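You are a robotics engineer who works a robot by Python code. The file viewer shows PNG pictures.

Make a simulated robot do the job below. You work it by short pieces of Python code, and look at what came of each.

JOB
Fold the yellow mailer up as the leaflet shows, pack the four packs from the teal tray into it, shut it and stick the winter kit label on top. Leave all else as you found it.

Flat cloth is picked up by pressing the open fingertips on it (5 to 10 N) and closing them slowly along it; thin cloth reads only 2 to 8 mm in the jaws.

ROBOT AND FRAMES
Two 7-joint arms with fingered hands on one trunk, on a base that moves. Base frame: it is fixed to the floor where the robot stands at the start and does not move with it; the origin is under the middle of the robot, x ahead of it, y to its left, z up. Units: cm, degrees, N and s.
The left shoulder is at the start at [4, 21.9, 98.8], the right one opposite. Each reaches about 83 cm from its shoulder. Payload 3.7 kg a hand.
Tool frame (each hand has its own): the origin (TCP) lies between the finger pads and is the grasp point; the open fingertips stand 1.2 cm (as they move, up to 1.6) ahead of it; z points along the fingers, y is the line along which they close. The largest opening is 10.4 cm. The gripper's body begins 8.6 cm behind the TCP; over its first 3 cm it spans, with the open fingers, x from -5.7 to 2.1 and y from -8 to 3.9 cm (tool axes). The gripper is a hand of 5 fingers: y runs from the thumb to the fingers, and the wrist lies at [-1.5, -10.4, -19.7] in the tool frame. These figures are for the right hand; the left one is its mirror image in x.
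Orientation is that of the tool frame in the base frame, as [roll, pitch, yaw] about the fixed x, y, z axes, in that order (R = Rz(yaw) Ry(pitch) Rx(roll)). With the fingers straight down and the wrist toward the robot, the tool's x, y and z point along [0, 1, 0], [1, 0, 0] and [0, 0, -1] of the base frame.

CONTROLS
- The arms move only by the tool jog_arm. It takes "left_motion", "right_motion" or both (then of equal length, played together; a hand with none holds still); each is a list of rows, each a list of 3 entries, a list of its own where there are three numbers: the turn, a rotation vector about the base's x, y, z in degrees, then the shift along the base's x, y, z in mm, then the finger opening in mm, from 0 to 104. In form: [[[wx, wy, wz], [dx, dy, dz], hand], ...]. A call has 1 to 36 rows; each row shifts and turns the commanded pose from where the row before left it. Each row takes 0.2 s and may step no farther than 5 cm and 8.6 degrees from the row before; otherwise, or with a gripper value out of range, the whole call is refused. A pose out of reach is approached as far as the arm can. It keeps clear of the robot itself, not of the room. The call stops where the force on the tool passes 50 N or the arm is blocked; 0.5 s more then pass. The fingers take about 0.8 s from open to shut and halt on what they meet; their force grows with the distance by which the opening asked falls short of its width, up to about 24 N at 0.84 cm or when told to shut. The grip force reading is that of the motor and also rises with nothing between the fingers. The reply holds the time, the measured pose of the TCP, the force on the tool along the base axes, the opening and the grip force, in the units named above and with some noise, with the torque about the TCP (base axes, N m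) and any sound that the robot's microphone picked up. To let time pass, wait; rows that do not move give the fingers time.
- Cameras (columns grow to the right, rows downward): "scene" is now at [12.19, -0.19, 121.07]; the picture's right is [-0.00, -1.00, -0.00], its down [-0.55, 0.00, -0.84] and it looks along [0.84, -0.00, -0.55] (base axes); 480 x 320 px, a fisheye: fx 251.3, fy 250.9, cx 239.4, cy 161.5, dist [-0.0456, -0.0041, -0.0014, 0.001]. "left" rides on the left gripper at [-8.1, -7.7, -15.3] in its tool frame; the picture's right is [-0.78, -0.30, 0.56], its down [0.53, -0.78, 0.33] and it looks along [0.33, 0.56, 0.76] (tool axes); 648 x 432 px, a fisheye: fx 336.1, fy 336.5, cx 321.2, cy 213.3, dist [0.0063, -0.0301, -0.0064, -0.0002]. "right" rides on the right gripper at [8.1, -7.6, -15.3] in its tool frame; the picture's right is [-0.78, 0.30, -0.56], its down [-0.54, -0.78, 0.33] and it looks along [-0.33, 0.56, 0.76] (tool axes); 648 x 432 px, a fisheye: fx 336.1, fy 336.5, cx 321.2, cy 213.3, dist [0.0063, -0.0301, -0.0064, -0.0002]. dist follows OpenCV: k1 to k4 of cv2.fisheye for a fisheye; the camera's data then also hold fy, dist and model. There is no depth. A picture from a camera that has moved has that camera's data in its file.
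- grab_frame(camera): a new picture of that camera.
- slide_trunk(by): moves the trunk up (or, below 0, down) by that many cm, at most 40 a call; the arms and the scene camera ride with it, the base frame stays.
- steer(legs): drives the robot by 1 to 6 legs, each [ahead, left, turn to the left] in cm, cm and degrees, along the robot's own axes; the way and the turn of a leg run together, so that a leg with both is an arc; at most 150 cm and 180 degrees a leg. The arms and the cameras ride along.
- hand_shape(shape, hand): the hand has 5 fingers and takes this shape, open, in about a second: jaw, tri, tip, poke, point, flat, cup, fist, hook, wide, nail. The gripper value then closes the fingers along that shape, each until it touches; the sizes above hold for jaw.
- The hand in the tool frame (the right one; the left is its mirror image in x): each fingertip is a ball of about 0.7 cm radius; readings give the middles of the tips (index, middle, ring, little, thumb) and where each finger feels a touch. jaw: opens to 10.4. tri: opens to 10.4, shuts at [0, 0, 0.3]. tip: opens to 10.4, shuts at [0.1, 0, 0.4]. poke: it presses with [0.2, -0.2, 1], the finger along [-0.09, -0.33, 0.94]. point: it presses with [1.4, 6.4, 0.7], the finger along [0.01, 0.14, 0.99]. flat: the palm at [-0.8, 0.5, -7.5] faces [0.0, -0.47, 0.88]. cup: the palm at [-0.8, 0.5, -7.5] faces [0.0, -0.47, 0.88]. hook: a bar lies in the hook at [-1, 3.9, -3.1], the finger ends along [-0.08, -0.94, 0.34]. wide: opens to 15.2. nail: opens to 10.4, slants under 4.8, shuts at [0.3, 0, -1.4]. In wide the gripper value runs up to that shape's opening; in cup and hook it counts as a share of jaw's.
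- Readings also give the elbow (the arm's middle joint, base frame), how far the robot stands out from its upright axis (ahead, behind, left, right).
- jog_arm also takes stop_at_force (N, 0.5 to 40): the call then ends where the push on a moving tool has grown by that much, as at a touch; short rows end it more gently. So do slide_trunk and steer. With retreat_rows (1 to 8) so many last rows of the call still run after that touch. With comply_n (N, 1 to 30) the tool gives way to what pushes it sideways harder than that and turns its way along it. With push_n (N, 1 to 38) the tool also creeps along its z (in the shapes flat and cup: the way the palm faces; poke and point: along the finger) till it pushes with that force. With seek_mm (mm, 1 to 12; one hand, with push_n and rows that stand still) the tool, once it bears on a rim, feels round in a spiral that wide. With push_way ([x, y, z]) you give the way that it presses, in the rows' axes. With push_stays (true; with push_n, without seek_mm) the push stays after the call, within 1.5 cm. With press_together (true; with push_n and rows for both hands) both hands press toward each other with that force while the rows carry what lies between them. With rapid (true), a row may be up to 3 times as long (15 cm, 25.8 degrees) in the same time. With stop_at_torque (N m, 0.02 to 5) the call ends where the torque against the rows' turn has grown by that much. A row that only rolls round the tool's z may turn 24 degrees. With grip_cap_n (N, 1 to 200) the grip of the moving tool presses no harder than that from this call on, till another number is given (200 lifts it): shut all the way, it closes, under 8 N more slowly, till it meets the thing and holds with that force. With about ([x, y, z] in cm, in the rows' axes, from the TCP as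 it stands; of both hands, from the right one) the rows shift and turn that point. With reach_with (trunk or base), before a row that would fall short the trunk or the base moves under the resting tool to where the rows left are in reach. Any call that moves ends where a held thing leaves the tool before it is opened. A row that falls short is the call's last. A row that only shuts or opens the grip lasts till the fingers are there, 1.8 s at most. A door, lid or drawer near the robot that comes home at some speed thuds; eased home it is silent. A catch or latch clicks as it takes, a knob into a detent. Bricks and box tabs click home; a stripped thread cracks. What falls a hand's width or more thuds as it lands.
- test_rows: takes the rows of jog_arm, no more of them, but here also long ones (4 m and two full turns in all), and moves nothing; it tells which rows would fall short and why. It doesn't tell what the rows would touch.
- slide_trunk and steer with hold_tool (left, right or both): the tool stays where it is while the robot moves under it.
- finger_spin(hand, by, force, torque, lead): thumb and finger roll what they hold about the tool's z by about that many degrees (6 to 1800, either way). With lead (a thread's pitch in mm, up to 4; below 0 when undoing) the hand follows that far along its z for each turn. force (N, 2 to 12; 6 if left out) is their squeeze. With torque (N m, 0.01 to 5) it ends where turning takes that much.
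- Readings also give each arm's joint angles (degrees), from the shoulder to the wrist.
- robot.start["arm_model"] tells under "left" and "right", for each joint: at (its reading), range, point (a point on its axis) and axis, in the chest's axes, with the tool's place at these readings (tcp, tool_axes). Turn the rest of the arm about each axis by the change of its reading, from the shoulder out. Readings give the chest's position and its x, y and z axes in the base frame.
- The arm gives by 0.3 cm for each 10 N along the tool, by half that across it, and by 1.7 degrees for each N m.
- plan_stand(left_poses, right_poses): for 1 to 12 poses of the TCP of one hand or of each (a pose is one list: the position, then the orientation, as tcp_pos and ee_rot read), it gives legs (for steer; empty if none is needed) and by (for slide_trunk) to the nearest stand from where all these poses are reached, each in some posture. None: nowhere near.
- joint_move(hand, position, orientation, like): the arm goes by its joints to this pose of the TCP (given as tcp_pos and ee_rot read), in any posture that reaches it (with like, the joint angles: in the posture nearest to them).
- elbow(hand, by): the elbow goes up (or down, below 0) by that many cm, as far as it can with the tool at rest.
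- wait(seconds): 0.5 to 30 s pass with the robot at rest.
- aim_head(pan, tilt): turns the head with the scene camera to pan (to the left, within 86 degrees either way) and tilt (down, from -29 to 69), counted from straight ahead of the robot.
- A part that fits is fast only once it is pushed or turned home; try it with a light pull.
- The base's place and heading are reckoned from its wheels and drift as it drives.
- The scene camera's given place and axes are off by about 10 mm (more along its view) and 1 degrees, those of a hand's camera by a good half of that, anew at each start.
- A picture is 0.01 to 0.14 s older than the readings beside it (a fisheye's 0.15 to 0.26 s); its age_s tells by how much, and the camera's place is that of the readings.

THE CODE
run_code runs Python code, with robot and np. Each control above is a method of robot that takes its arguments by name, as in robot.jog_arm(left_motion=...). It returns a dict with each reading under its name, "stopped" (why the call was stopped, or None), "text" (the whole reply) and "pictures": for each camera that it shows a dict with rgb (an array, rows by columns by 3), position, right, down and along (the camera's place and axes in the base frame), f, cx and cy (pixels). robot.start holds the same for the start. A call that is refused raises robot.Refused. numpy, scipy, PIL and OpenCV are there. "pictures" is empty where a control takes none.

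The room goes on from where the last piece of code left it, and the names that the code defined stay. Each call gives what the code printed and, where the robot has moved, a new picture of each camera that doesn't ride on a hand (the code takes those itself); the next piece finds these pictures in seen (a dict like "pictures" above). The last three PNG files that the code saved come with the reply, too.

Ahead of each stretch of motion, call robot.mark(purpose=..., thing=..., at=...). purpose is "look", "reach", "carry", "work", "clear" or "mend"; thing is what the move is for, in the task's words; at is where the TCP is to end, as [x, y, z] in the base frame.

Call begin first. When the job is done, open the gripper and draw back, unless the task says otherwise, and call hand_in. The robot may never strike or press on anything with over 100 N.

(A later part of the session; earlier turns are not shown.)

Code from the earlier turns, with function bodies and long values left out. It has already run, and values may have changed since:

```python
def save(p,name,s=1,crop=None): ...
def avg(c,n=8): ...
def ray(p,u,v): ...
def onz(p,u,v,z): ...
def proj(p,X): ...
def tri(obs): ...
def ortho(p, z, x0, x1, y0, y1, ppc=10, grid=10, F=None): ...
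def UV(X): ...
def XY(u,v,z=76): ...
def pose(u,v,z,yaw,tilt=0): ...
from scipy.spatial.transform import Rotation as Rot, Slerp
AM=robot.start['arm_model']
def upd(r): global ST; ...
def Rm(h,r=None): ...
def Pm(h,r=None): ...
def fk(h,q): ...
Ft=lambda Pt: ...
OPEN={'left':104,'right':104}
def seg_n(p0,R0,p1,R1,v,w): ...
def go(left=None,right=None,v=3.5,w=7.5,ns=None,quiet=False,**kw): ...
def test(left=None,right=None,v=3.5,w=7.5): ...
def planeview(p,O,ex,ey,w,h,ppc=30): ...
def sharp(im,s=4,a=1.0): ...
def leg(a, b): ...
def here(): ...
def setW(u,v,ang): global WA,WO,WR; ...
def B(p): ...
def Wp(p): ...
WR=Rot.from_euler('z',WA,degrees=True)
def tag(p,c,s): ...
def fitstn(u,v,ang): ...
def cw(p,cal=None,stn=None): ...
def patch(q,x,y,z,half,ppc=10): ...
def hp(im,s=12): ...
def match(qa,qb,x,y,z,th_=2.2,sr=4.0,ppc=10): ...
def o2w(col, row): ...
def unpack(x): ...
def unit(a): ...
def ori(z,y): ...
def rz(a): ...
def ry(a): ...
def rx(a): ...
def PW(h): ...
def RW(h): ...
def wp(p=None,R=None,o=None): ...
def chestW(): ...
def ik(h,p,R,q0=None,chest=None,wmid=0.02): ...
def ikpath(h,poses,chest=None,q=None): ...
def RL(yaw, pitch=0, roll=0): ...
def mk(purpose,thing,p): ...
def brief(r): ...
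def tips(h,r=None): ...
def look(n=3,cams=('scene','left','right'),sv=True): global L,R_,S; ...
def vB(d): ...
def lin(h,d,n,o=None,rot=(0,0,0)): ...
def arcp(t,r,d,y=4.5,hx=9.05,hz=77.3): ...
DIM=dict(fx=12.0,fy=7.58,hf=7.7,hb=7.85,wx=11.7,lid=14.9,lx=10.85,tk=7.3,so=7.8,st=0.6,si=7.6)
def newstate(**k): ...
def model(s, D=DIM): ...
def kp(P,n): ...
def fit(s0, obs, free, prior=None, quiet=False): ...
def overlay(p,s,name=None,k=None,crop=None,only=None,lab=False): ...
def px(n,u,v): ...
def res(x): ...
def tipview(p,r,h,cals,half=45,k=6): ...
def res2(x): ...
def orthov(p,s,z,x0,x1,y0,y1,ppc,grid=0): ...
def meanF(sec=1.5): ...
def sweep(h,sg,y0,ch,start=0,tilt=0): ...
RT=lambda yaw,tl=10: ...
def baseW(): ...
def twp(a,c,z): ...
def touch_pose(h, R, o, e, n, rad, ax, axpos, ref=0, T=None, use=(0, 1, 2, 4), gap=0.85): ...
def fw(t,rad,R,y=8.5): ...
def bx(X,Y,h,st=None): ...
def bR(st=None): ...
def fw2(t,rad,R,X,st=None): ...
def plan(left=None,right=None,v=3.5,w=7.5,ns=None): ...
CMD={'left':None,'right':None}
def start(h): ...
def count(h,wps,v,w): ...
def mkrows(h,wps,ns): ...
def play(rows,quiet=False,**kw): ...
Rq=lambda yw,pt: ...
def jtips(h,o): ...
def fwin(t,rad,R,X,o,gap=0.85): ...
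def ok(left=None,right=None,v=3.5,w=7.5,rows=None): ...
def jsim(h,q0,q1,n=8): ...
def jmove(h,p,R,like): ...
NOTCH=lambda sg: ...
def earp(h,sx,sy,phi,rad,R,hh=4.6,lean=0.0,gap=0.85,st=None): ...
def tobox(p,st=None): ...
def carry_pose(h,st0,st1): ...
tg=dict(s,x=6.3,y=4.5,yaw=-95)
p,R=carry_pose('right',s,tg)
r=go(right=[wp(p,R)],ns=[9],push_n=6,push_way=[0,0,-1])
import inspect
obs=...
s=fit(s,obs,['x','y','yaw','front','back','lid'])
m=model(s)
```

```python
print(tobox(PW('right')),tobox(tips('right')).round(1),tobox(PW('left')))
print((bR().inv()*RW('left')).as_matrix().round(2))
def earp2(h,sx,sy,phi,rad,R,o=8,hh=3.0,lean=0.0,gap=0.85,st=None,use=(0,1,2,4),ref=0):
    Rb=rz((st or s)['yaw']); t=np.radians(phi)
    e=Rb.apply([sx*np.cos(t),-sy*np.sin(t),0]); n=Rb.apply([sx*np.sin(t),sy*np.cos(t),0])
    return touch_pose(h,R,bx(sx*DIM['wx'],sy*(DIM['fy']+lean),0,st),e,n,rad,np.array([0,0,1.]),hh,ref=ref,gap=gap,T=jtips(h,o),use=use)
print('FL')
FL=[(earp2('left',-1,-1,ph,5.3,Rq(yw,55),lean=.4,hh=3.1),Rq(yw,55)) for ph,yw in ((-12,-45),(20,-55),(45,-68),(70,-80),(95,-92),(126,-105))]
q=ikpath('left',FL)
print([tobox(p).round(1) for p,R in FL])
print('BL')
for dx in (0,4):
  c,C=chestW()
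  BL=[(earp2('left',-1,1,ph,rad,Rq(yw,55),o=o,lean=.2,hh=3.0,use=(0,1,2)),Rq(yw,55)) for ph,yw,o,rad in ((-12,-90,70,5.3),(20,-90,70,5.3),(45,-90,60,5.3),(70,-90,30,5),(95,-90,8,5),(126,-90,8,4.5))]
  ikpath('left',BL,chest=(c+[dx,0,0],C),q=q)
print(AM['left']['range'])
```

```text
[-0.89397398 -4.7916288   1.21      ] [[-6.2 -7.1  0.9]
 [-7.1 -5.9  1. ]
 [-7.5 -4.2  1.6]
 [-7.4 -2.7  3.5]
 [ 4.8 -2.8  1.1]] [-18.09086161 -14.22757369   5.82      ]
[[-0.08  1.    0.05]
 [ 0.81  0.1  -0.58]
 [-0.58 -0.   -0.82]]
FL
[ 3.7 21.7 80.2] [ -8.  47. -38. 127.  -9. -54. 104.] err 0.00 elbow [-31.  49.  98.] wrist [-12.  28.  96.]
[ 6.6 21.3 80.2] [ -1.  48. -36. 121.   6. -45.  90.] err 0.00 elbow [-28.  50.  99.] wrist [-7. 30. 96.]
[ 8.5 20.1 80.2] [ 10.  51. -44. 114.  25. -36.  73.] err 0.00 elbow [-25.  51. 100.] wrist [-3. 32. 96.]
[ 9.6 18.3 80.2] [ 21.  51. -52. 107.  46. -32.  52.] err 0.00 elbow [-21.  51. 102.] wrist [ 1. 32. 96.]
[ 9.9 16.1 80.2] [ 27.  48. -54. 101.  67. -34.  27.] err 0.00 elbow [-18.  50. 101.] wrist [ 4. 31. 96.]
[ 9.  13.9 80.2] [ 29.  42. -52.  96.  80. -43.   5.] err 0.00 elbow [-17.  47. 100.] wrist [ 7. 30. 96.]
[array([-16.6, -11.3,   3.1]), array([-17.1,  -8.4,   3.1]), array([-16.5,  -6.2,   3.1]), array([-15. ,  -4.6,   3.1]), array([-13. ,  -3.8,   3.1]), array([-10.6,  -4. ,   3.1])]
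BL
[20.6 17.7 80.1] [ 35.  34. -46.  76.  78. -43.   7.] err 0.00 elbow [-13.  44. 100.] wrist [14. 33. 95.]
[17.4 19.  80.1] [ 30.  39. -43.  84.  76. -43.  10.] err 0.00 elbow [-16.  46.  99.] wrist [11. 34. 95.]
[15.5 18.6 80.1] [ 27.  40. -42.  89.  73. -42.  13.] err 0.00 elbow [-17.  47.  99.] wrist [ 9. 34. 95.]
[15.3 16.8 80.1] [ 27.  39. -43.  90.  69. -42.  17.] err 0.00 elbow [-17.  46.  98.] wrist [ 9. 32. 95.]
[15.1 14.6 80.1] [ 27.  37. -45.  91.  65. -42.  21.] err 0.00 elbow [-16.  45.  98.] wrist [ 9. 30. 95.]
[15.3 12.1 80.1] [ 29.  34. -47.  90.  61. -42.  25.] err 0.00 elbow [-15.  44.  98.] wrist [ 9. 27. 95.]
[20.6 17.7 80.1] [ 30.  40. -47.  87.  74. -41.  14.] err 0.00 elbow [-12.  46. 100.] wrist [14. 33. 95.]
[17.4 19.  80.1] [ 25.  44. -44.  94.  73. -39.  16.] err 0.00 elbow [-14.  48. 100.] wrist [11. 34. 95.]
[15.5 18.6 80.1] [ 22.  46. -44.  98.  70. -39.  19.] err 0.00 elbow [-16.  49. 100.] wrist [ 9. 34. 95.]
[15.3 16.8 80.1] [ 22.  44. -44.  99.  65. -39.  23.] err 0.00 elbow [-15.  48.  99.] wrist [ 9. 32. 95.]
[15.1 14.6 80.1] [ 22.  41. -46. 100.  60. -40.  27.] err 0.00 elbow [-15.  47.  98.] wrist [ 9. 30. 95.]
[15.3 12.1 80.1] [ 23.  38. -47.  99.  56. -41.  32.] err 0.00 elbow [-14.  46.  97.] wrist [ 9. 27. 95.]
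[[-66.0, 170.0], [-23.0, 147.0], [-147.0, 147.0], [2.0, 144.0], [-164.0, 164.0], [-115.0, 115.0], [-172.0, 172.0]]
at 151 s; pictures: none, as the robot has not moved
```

```python
FL=[(earp2('left',-1,-1,ph,5.3,Rq(yw,55),lean=.4,hh=3.1),Rq(yw,55)) for ph,yw in ((-14,-55),(20,-60),(45,-70),(70,-80),(95,-92),(126,-105))]
Rr=RW('right')
pr=[bx(-0.6,-4.4,1.65),bx(3.3,-4.4,1.65),bx(3.3,-4.7,1.3)]
pl0,Rl0=PW('left'),RW('left')
from scipy.spatial.transform import Slerp
def mid(R0,R1,f): return Slerp([0,1],Rot.concatenate([R0,R1]))(f)
lw=[wp(pl0+(FL[0][0]-pl0)*f,mid(Rl0,FL[0][1],f),8) for f in (0.2,0.8,1)]
rw=[wp(p,Rr,104) for p in pr]
if ok(lw,rw):
    mk('reach','front-left ear of the mailer',FL[0][0])
    go(lw,rw,ns=[1,3,1])
    mk('work','mailer floor, hold it down',pr[-1]-[0,0,.2])
    r=play({'right':lin('right',[0,0,0],5,104)},push_n=22,push_way=[0,0,-1],push_stays=True)
look()
```

```text
t=153.6 stopped=None
 l p=[ 3.39 21.83 80.31] z=[ 0.19 -0.54 -0.82] y=[ 0.95  0.33 -0.  ] F=[-0.1 -0.5  0.1] w=0.82 g=0.0 q=[  5  59 -52 125  -6 -44 110] el=[-27.  54. 103.]
 r p=[ 4.26  0.63 78.33] z=[ 0.11  0.01 -0.99] y=[-0.05  1.    0.01] F=[ 0.4 -1.6  6. ] w=9.53 g=0.0 q=[  94   23 -144  104   49   -1   20] el=[  1. -28. 121.]
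 ! right_touch: [[1.38, 5.64, -1.44], [-0.68, 6.11, 1.22], -, -, -]
t=155.4 stopped=None
 l p=[ 3.27 21.85 80.25] z=[ 0.19 -0.54 -0.82] y=[0.95 0.32 0.  ] F=[-1.5 -0.2 -0.6] w=0.82 g=0.0 q=[  5  59 -52 125  -6 -44 110] el=[-27.  53. 103.]
 r p=[ 4.36  0.83 78.25] z=[ 0.11  0.04 -0.99] y=[-0.06  1.    0.03] F=[ 0.9 -2.8 22.2] w=9.68 g=0.1 q=[  93   23 -143  103   48    1   20] el=[  1. -28. 121.]
 ! left_mean force: [-0.11, -0.02, 0.02]
 ! right_mean force: [-2.17, 3.27, 18.43]
 ! right_still pressing with: 22
 ! right_touch: [[0.6, 5.2, 0.98], [-0.71, 6.05, 1.13], -, -, [0.09, -6.25, 0.64]]
at 156 s; pictures: scene, a.png, b.png, c.png
```

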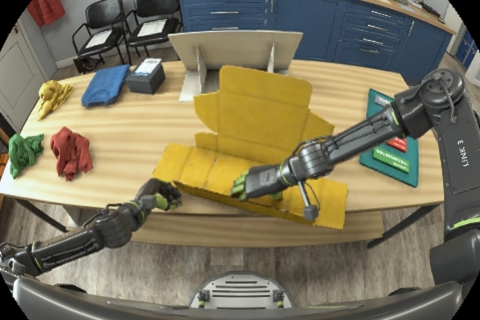

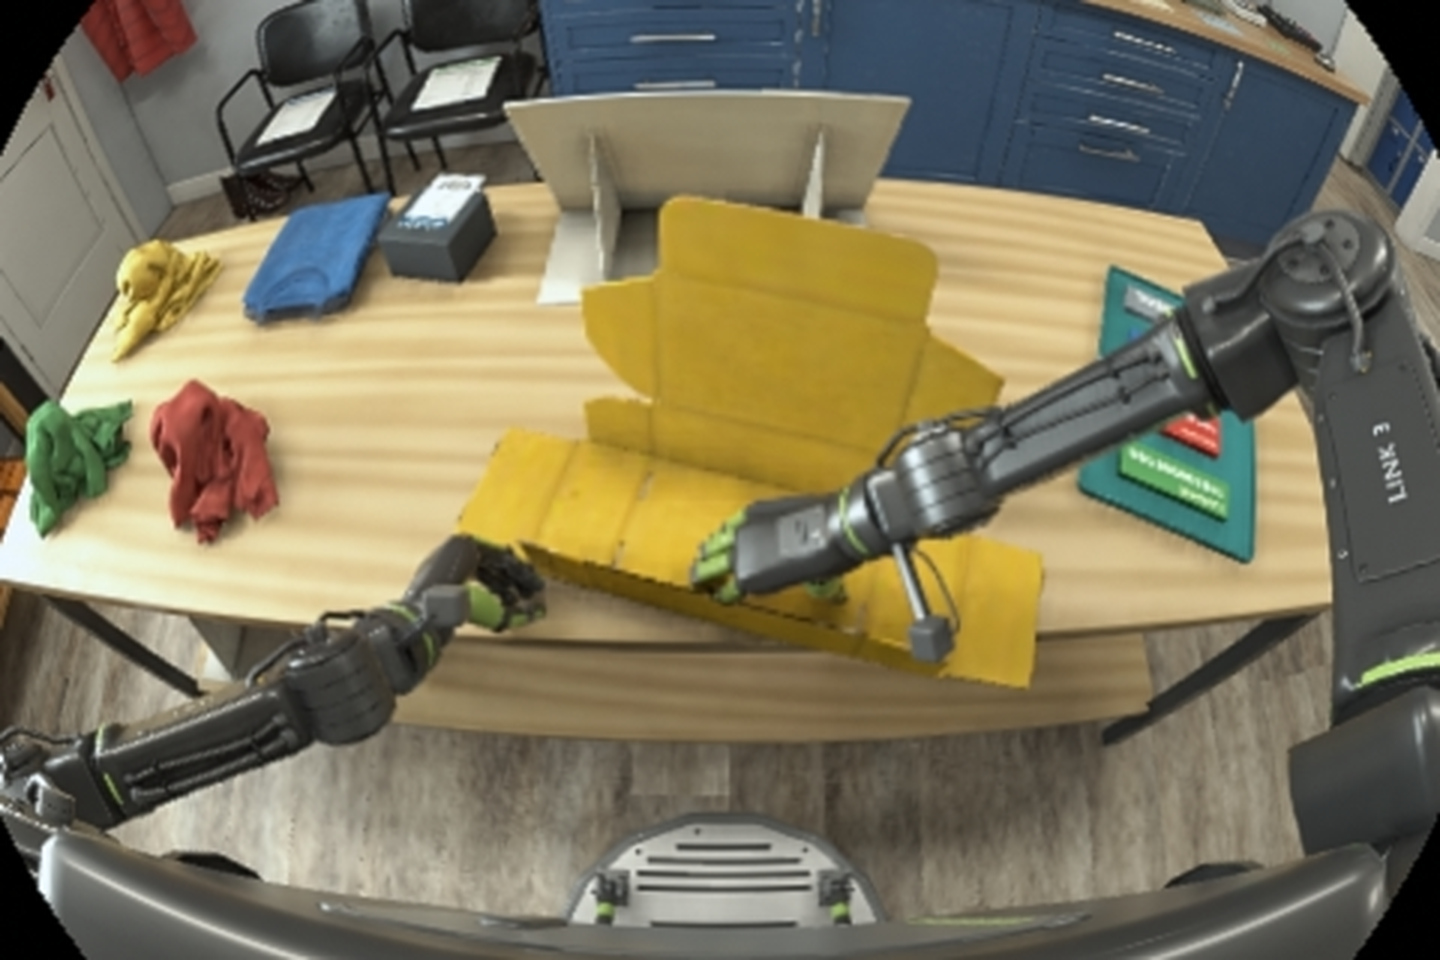

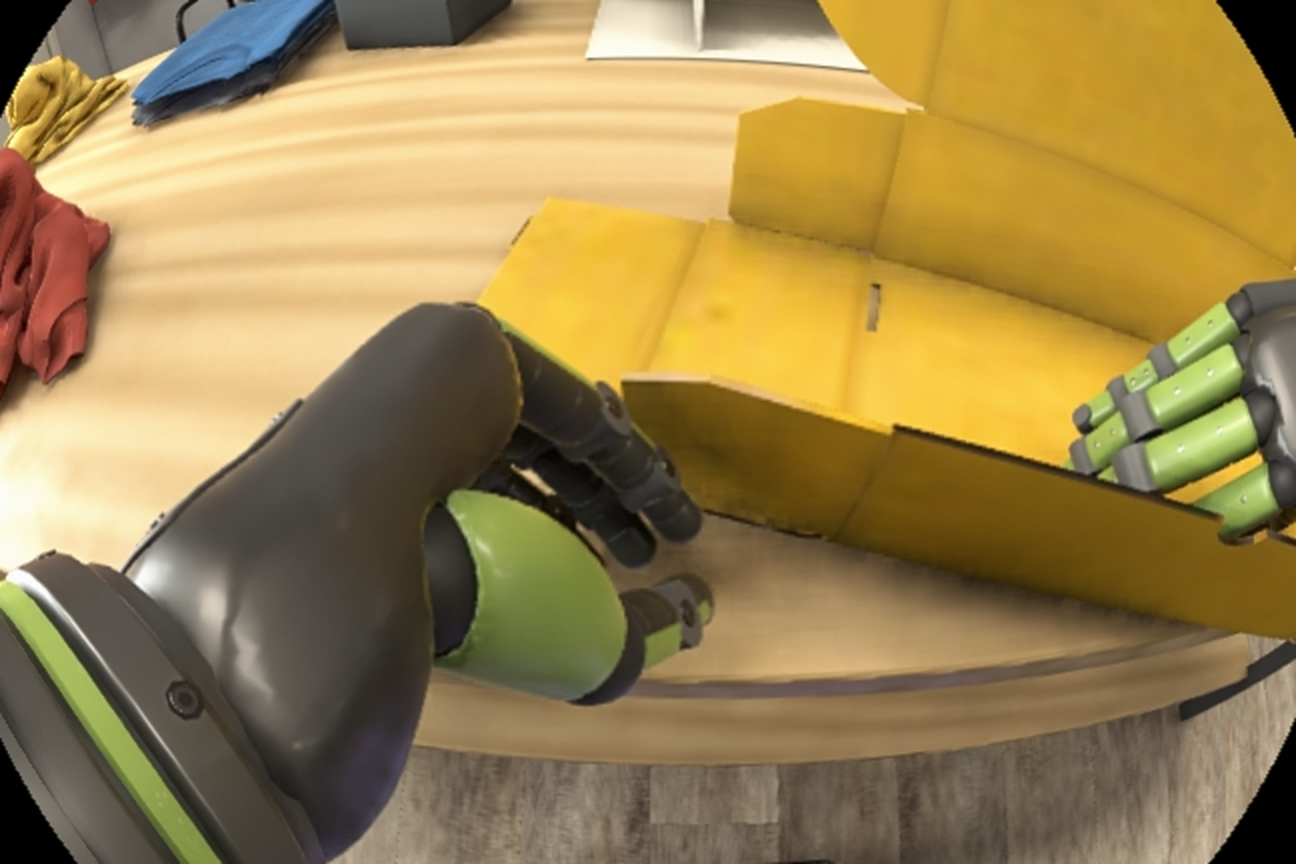

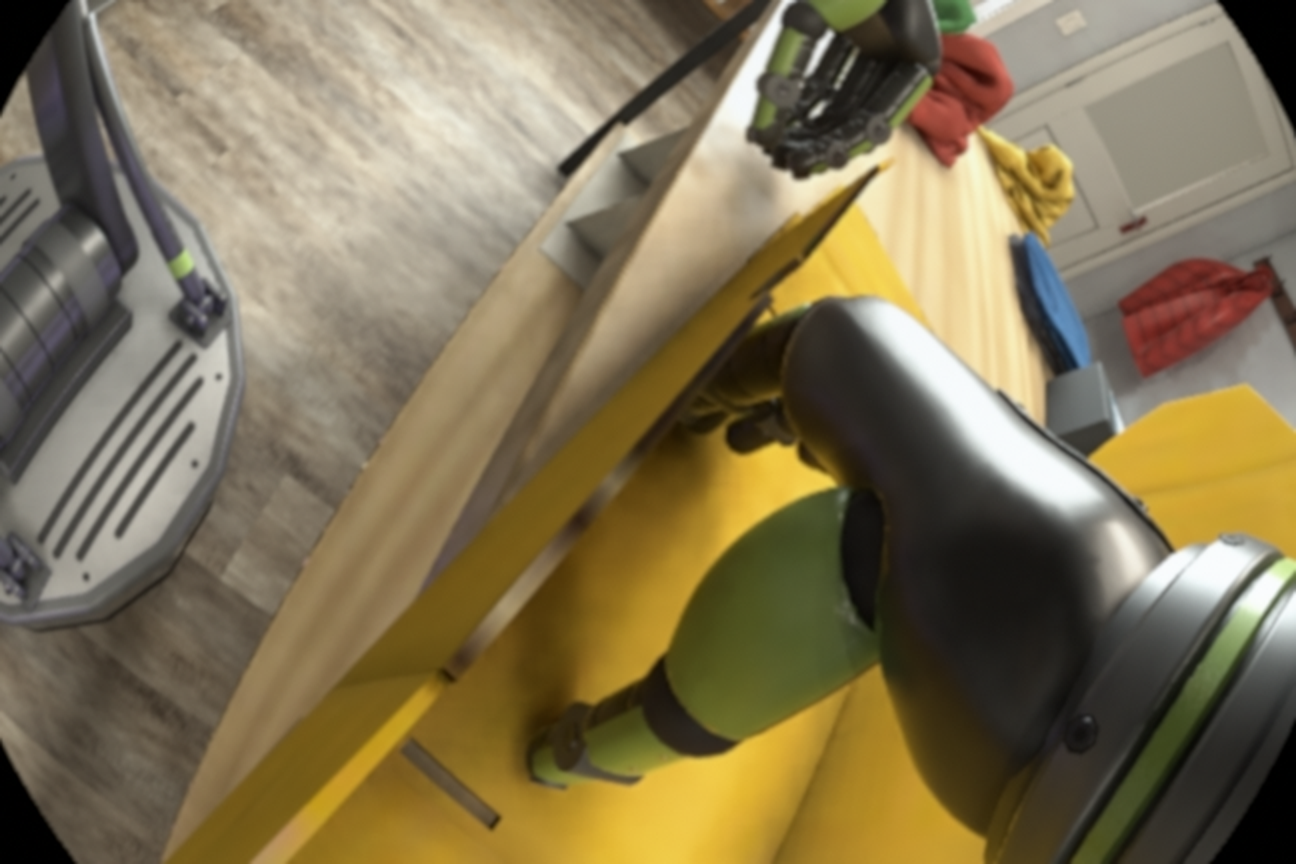

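```python
obs=[(S,('siL',2),510,428),(S,('siR',1),1029,687),(S,('siR',2),1043,554),(S,('dL',5),581,288),
(L,'sLB0',876,285),(L,'sLB1',872,331),(L,('siL',2),549,199),(L,('eBL',2),739,115),(L,('eBL',3),800,98),(L,('back',1),905,110),(L,('front',1),894,427),(L,('eFL',2),623,377),(L,('eFL',3),710,378),(R_,('front',2),449,675)]
s=fit(s,obs,['x','y','yaw','front','back','lid','eFL'])
overlay(L,s,'b.png');overlay(R_,s,'c.png')
print(tobox(tips('right')).round(1),tobox(tips('left')).round(1))
```

```text
{'x': 9.7, 'y': 2.7, 'yaw': -105.7, 'front': 84.2, 'back': 84.1, 'lid': -2.7, 'eFL': 5.4}
res [0.5 0.2 0.3 0.1 0.2 0.2 1.1 0.2 1.1 0.8 0.1 0.3 0.4 0.1]
[[-1.4 -6.9  0.7]
 [-2.7 -5.5  1. ]
 [-3.3 -4.   1.6]
 [-3.2 -2.6  3.6]
 [ 9.  -2.7  0.8]] [[-16.7 -10.    3.1]
 [-17.9 -10.8   2.1]
 [-19.2 -11.6   1.5]
 [-20.9 -12.6   1.6]
 [-15.9 -12.3   2.9]]
at 156 s; pictures: b.png, c.png
```

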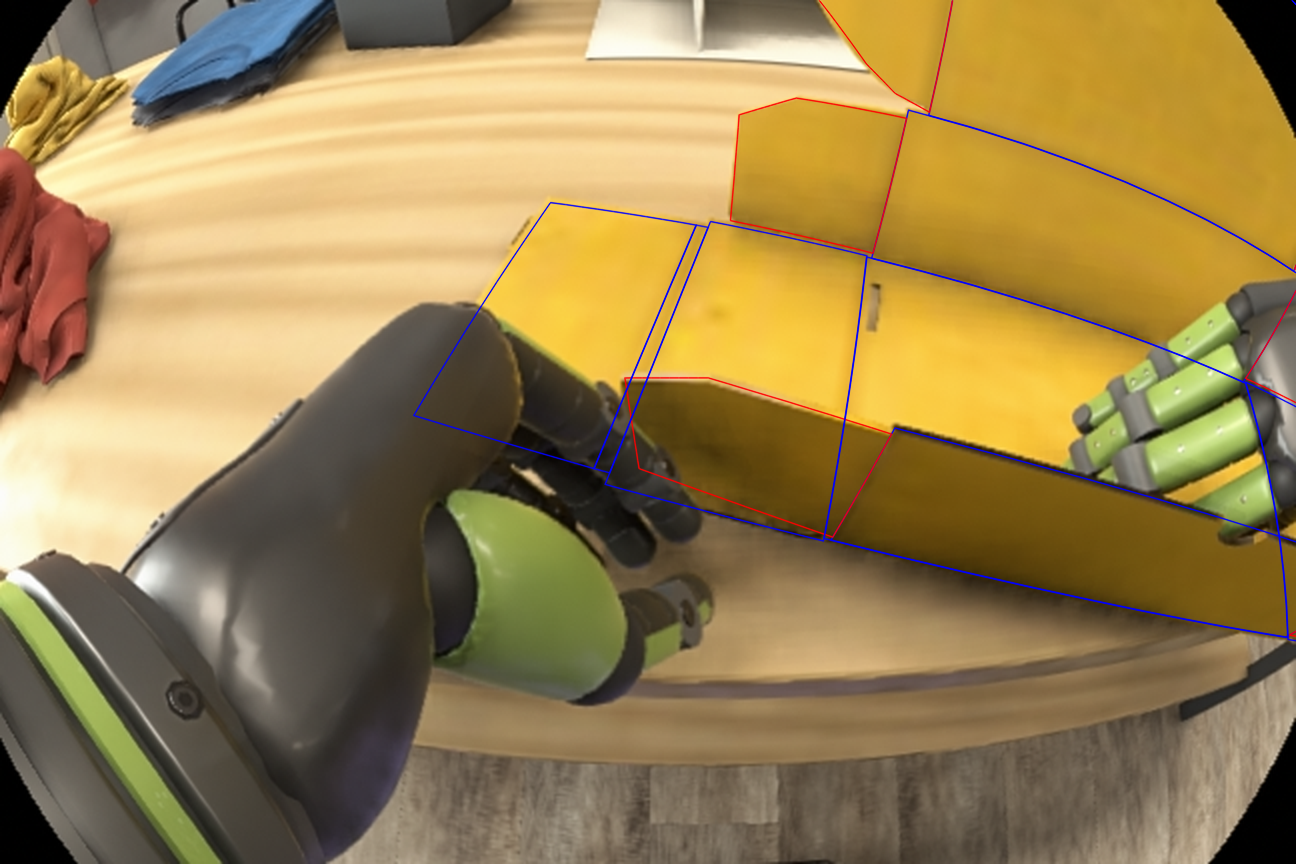

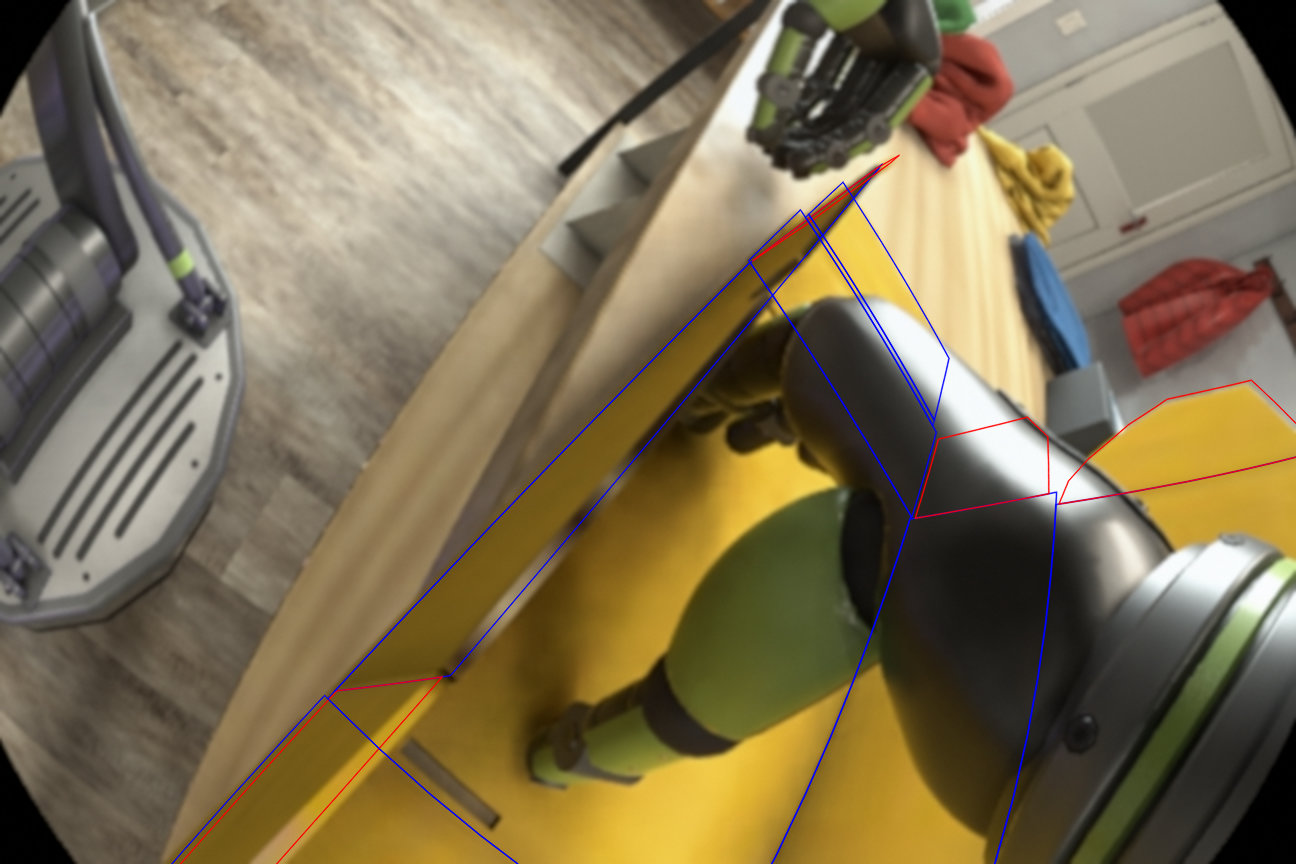

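```python
FL=[(earp2('left',-1,-1,ph,5.3,Rq(yw,55),lean=.3,hh=3.1),Rq(yw,55)) for ph,yw in ((5,-56),(25,-60),(45,-69),(65,-78),(85,-87),(105,-96),(126,-105))]
lw=[wp(p,R,8) for p,R in FL]
if ok(lw):
    mk('work','front-left ear of the mailer',FL[-1][0])
    r=go(lw,stop_at_force=8)
look()
```

```text
t=163.5 stopped=None
 l p=[ 8.89 14.08 80.21] z=[-0.29 -0.49 -0.82] y=[ 0.86 -0.51  0.  ] F=[2.1 1.9 0.3] w=0.76 g=0.0 q=[  65   49 -104   96  104  -15    6] el=[-10.  50. 111.]
 r p=[ 4.36  0.82 78.29] z=[ 0.1   0.03 -0.99] y=[-0.06  1.    0.02] F=[-0.2 -3.7 21.9] w=9.41 g=0.0 q=[  94   22 -144  103   49    1   20] el=[  1. -27. 121.]
 ! left_touch: [-, -, -, -, [-0.19, -1.53, 1.36]]
 ! right_still pressing with: 22
 ! right_touch: [[0.92, 5.67, 1.05], [-0.74, 6.24, 1.23], -, -, [0.32, -6.33, 0.76]]
at 164 s; pictures: scene, a.png, b.png, c.png
```

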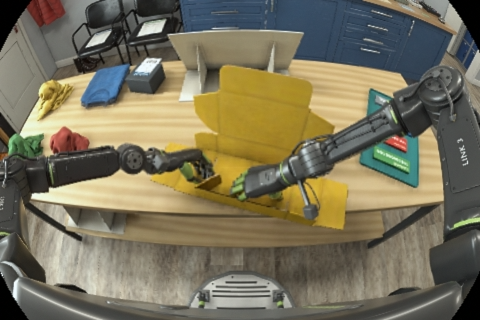

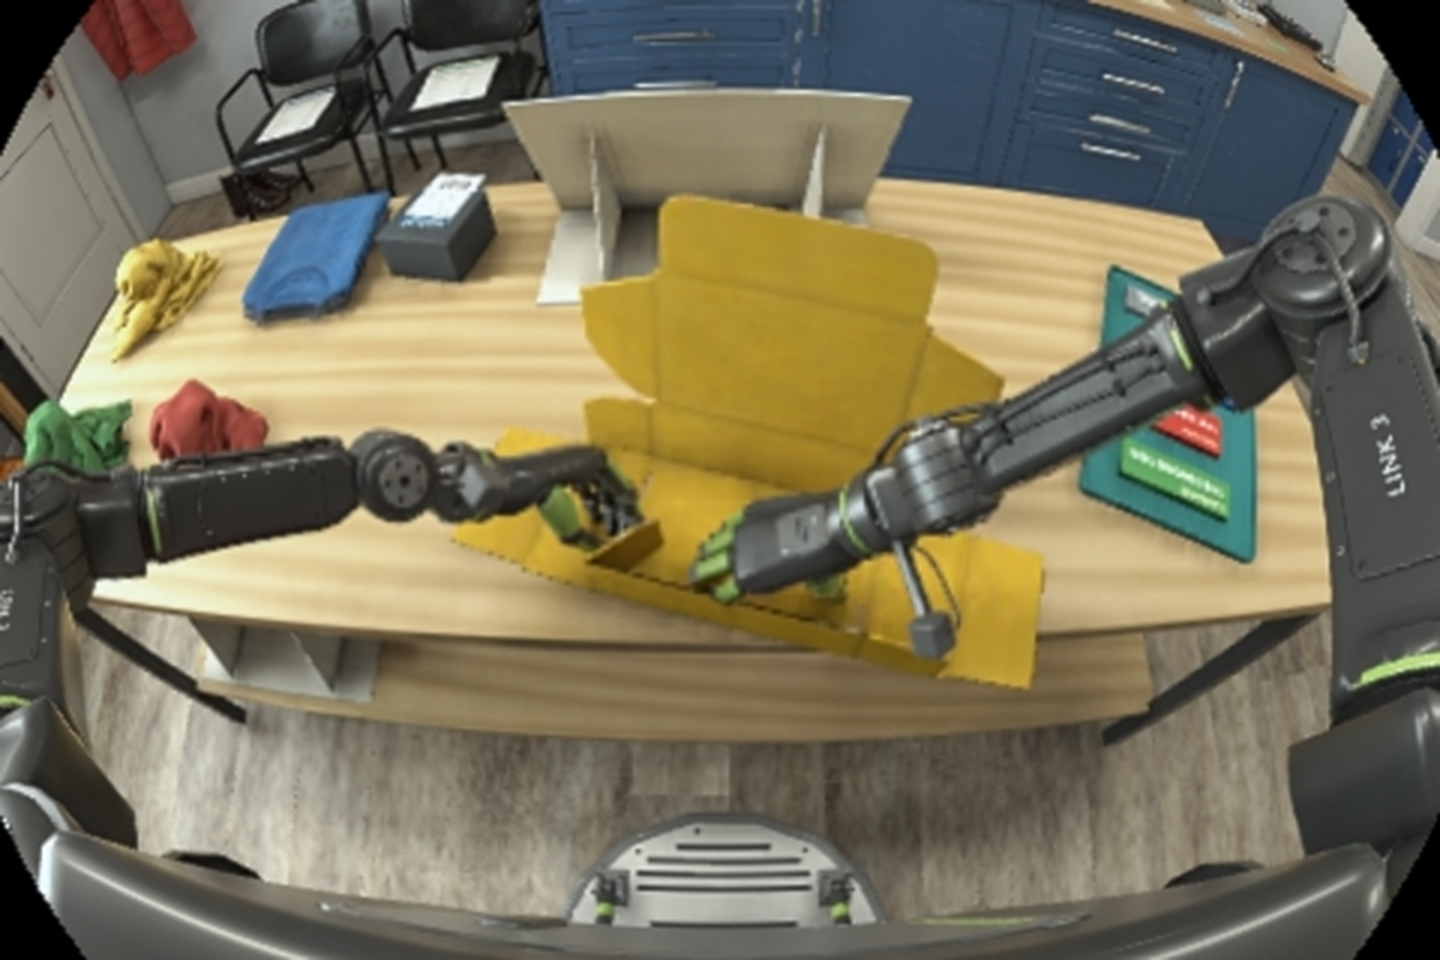

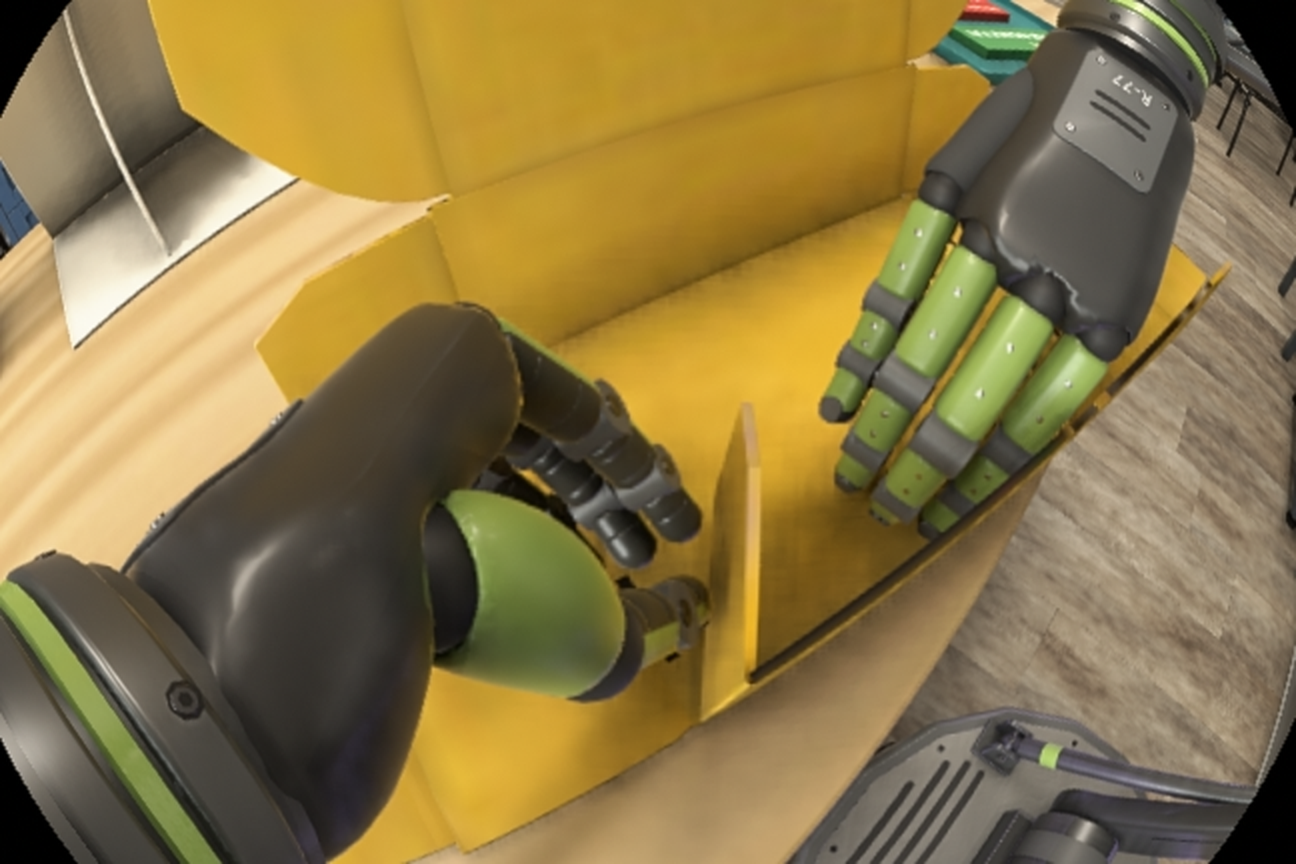

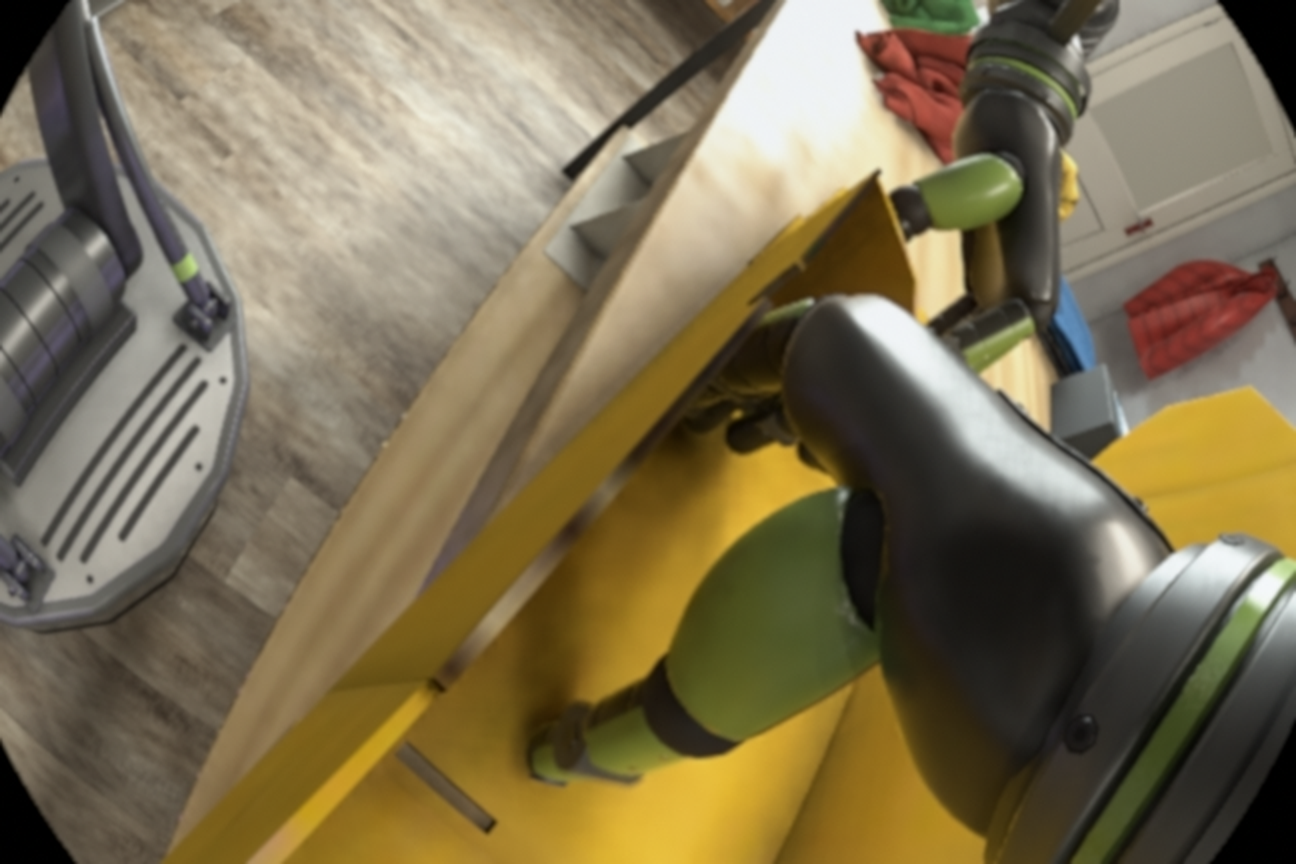

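```python
obs=[(S,('siL',2),510,428),(S,('siL',1),452,539),(S,('siR',1),1029,687),(S,('siR',2),1043,554),(S,('dL',5),581,288),
(L,('eBL',2),257,346),(L,('eBL',3),303,281),(L,('back',1),428,207),(L,('front',1),750,683),(L,('eFL',2),747,404),(L,('eFL',3),753,467),(R_,('front',2),438,685),(S,('eFL',2),660,520)]
s['eFL']=125
s=fit(s,obs,['x','y','yaw','front','back','lid','eFL'])
p1=bx(-15.5,-2.0,3.4); R1=Rq(-98,55)
lw=[wp(p1,R1,8)]
if ok(lw):
    mk('clear','front-left ear of the mailer',p1)
    go(lw,v=2)
look()
```

```text
{'x': 9.7, 'y': 2.7, 'yaw': -105.6, 'front': 84.6, 'back': 84.4, 'lid': -3.1, 'eFL': 127.0}
res [0.3 1.  0.5 0.2 0.1 1.3 0.9 0.2 0.5 0.2 0.5 0.5 0.2]
t=167.4 stopped=None
 l p=[11.83 18.34 80.43] z=[-0.23 -0.52 -0.82] y=[ 0.92 -0.4   0.  ] F=[ 0.8  0.1 -0.4] w=0.81 g=0.0 q=[  63   52 -100   93  110  -15    1] el=[-11.  51. 111.]
 r p=[ 4.43  0.84 78.33] z=[ 0.1   0.03 -0.99] y=[-0.06  1.    0.03] F=[ 1.5 -2.8 22.7] w=9.13 g=0.0 q=[  94   22 -144  102   48    1   20] el=[  1. -27. 121.]
 ! right_still pressing with: 22
 ! right_touch: [[1.03, 5.7, 1.0], -, -, -, [0.43, -6.53, 0.69]]
at 168 s; pictures: scene, a.png, b.png, c.png
```

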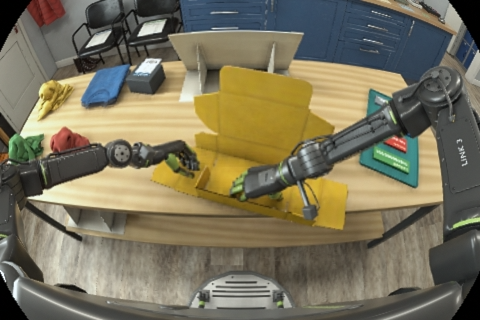

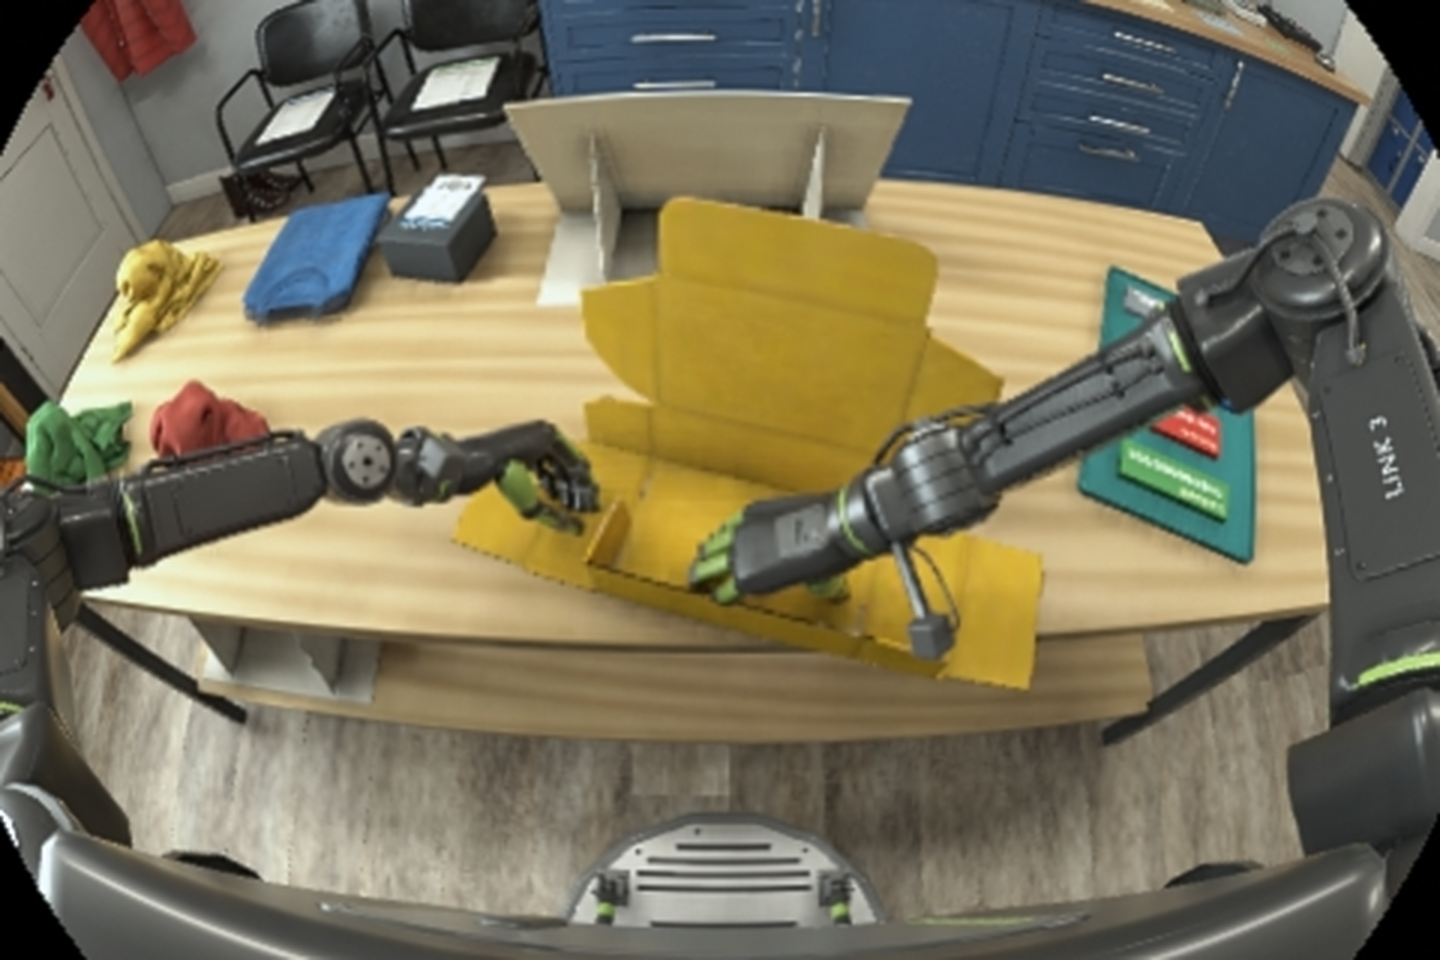

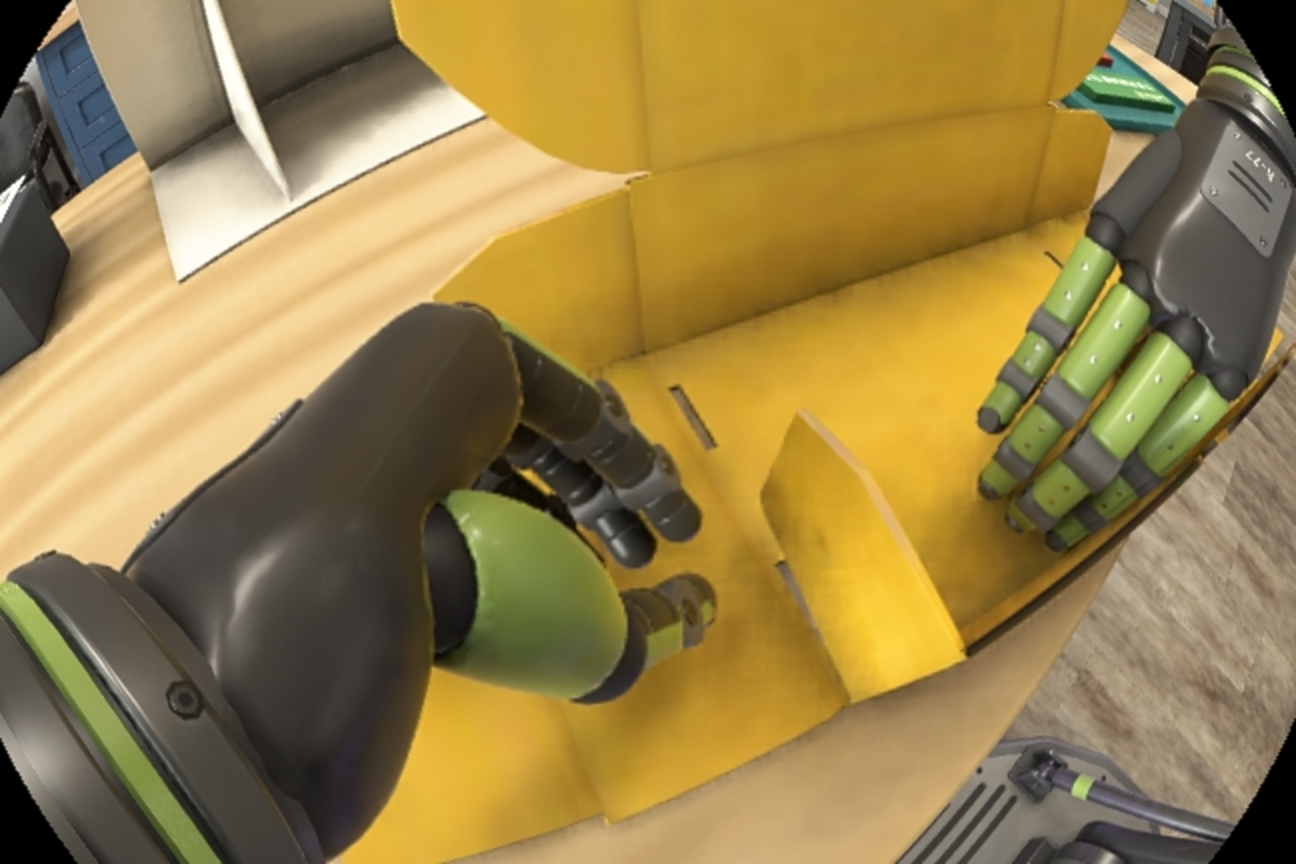

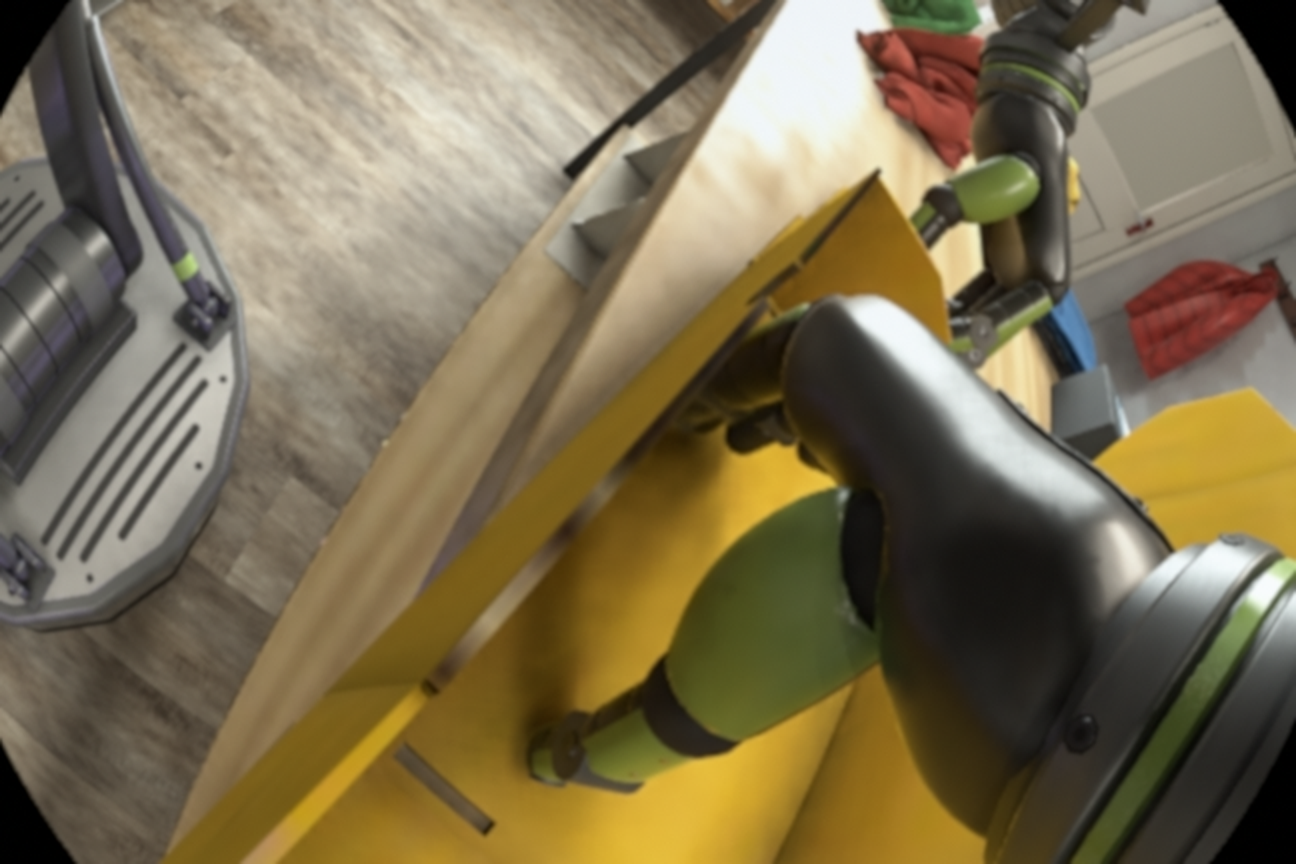

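```python
obs=[(S,('siL',2),510,428),(S,('siL',1),452,539),(S,('siR',1),1029,687),(S,('siR',2),1043,554),(S,('dL',5),581,288),
(L,'sLB0',675,387),(L,'sLB1',712,446),(L,('eBL',2),433,297),(L,('eBL',3),494,239),(L,('back',1),626,181),(L,('front',1),968,655),(L,('eFL',1),761,497),(L,('eFL',2),803,411),(L,('eFL',3),866,473),(R_,('front',2),430,688)]
s['eFL']=95
s=fit(s,obs,['x','y','yaw','front','back','lid','eFL','eBL'])
overlay(L,s,'b.png')
```

```text
{'x': 9.8, 'y': 2.7, 'yaw': -105.5, 'front': 83.0, 'back': 82.8, 'lid': -1.3, 'eFL': 94.0, 'eBL': 2.1}
res [0.4 1.4 0.1 0.5 0.2 0.7 0.3 0.2 0.3 0.4 0.3 0.5 0.  0.8 0.8]
at 168 s; pictures: b.png
```

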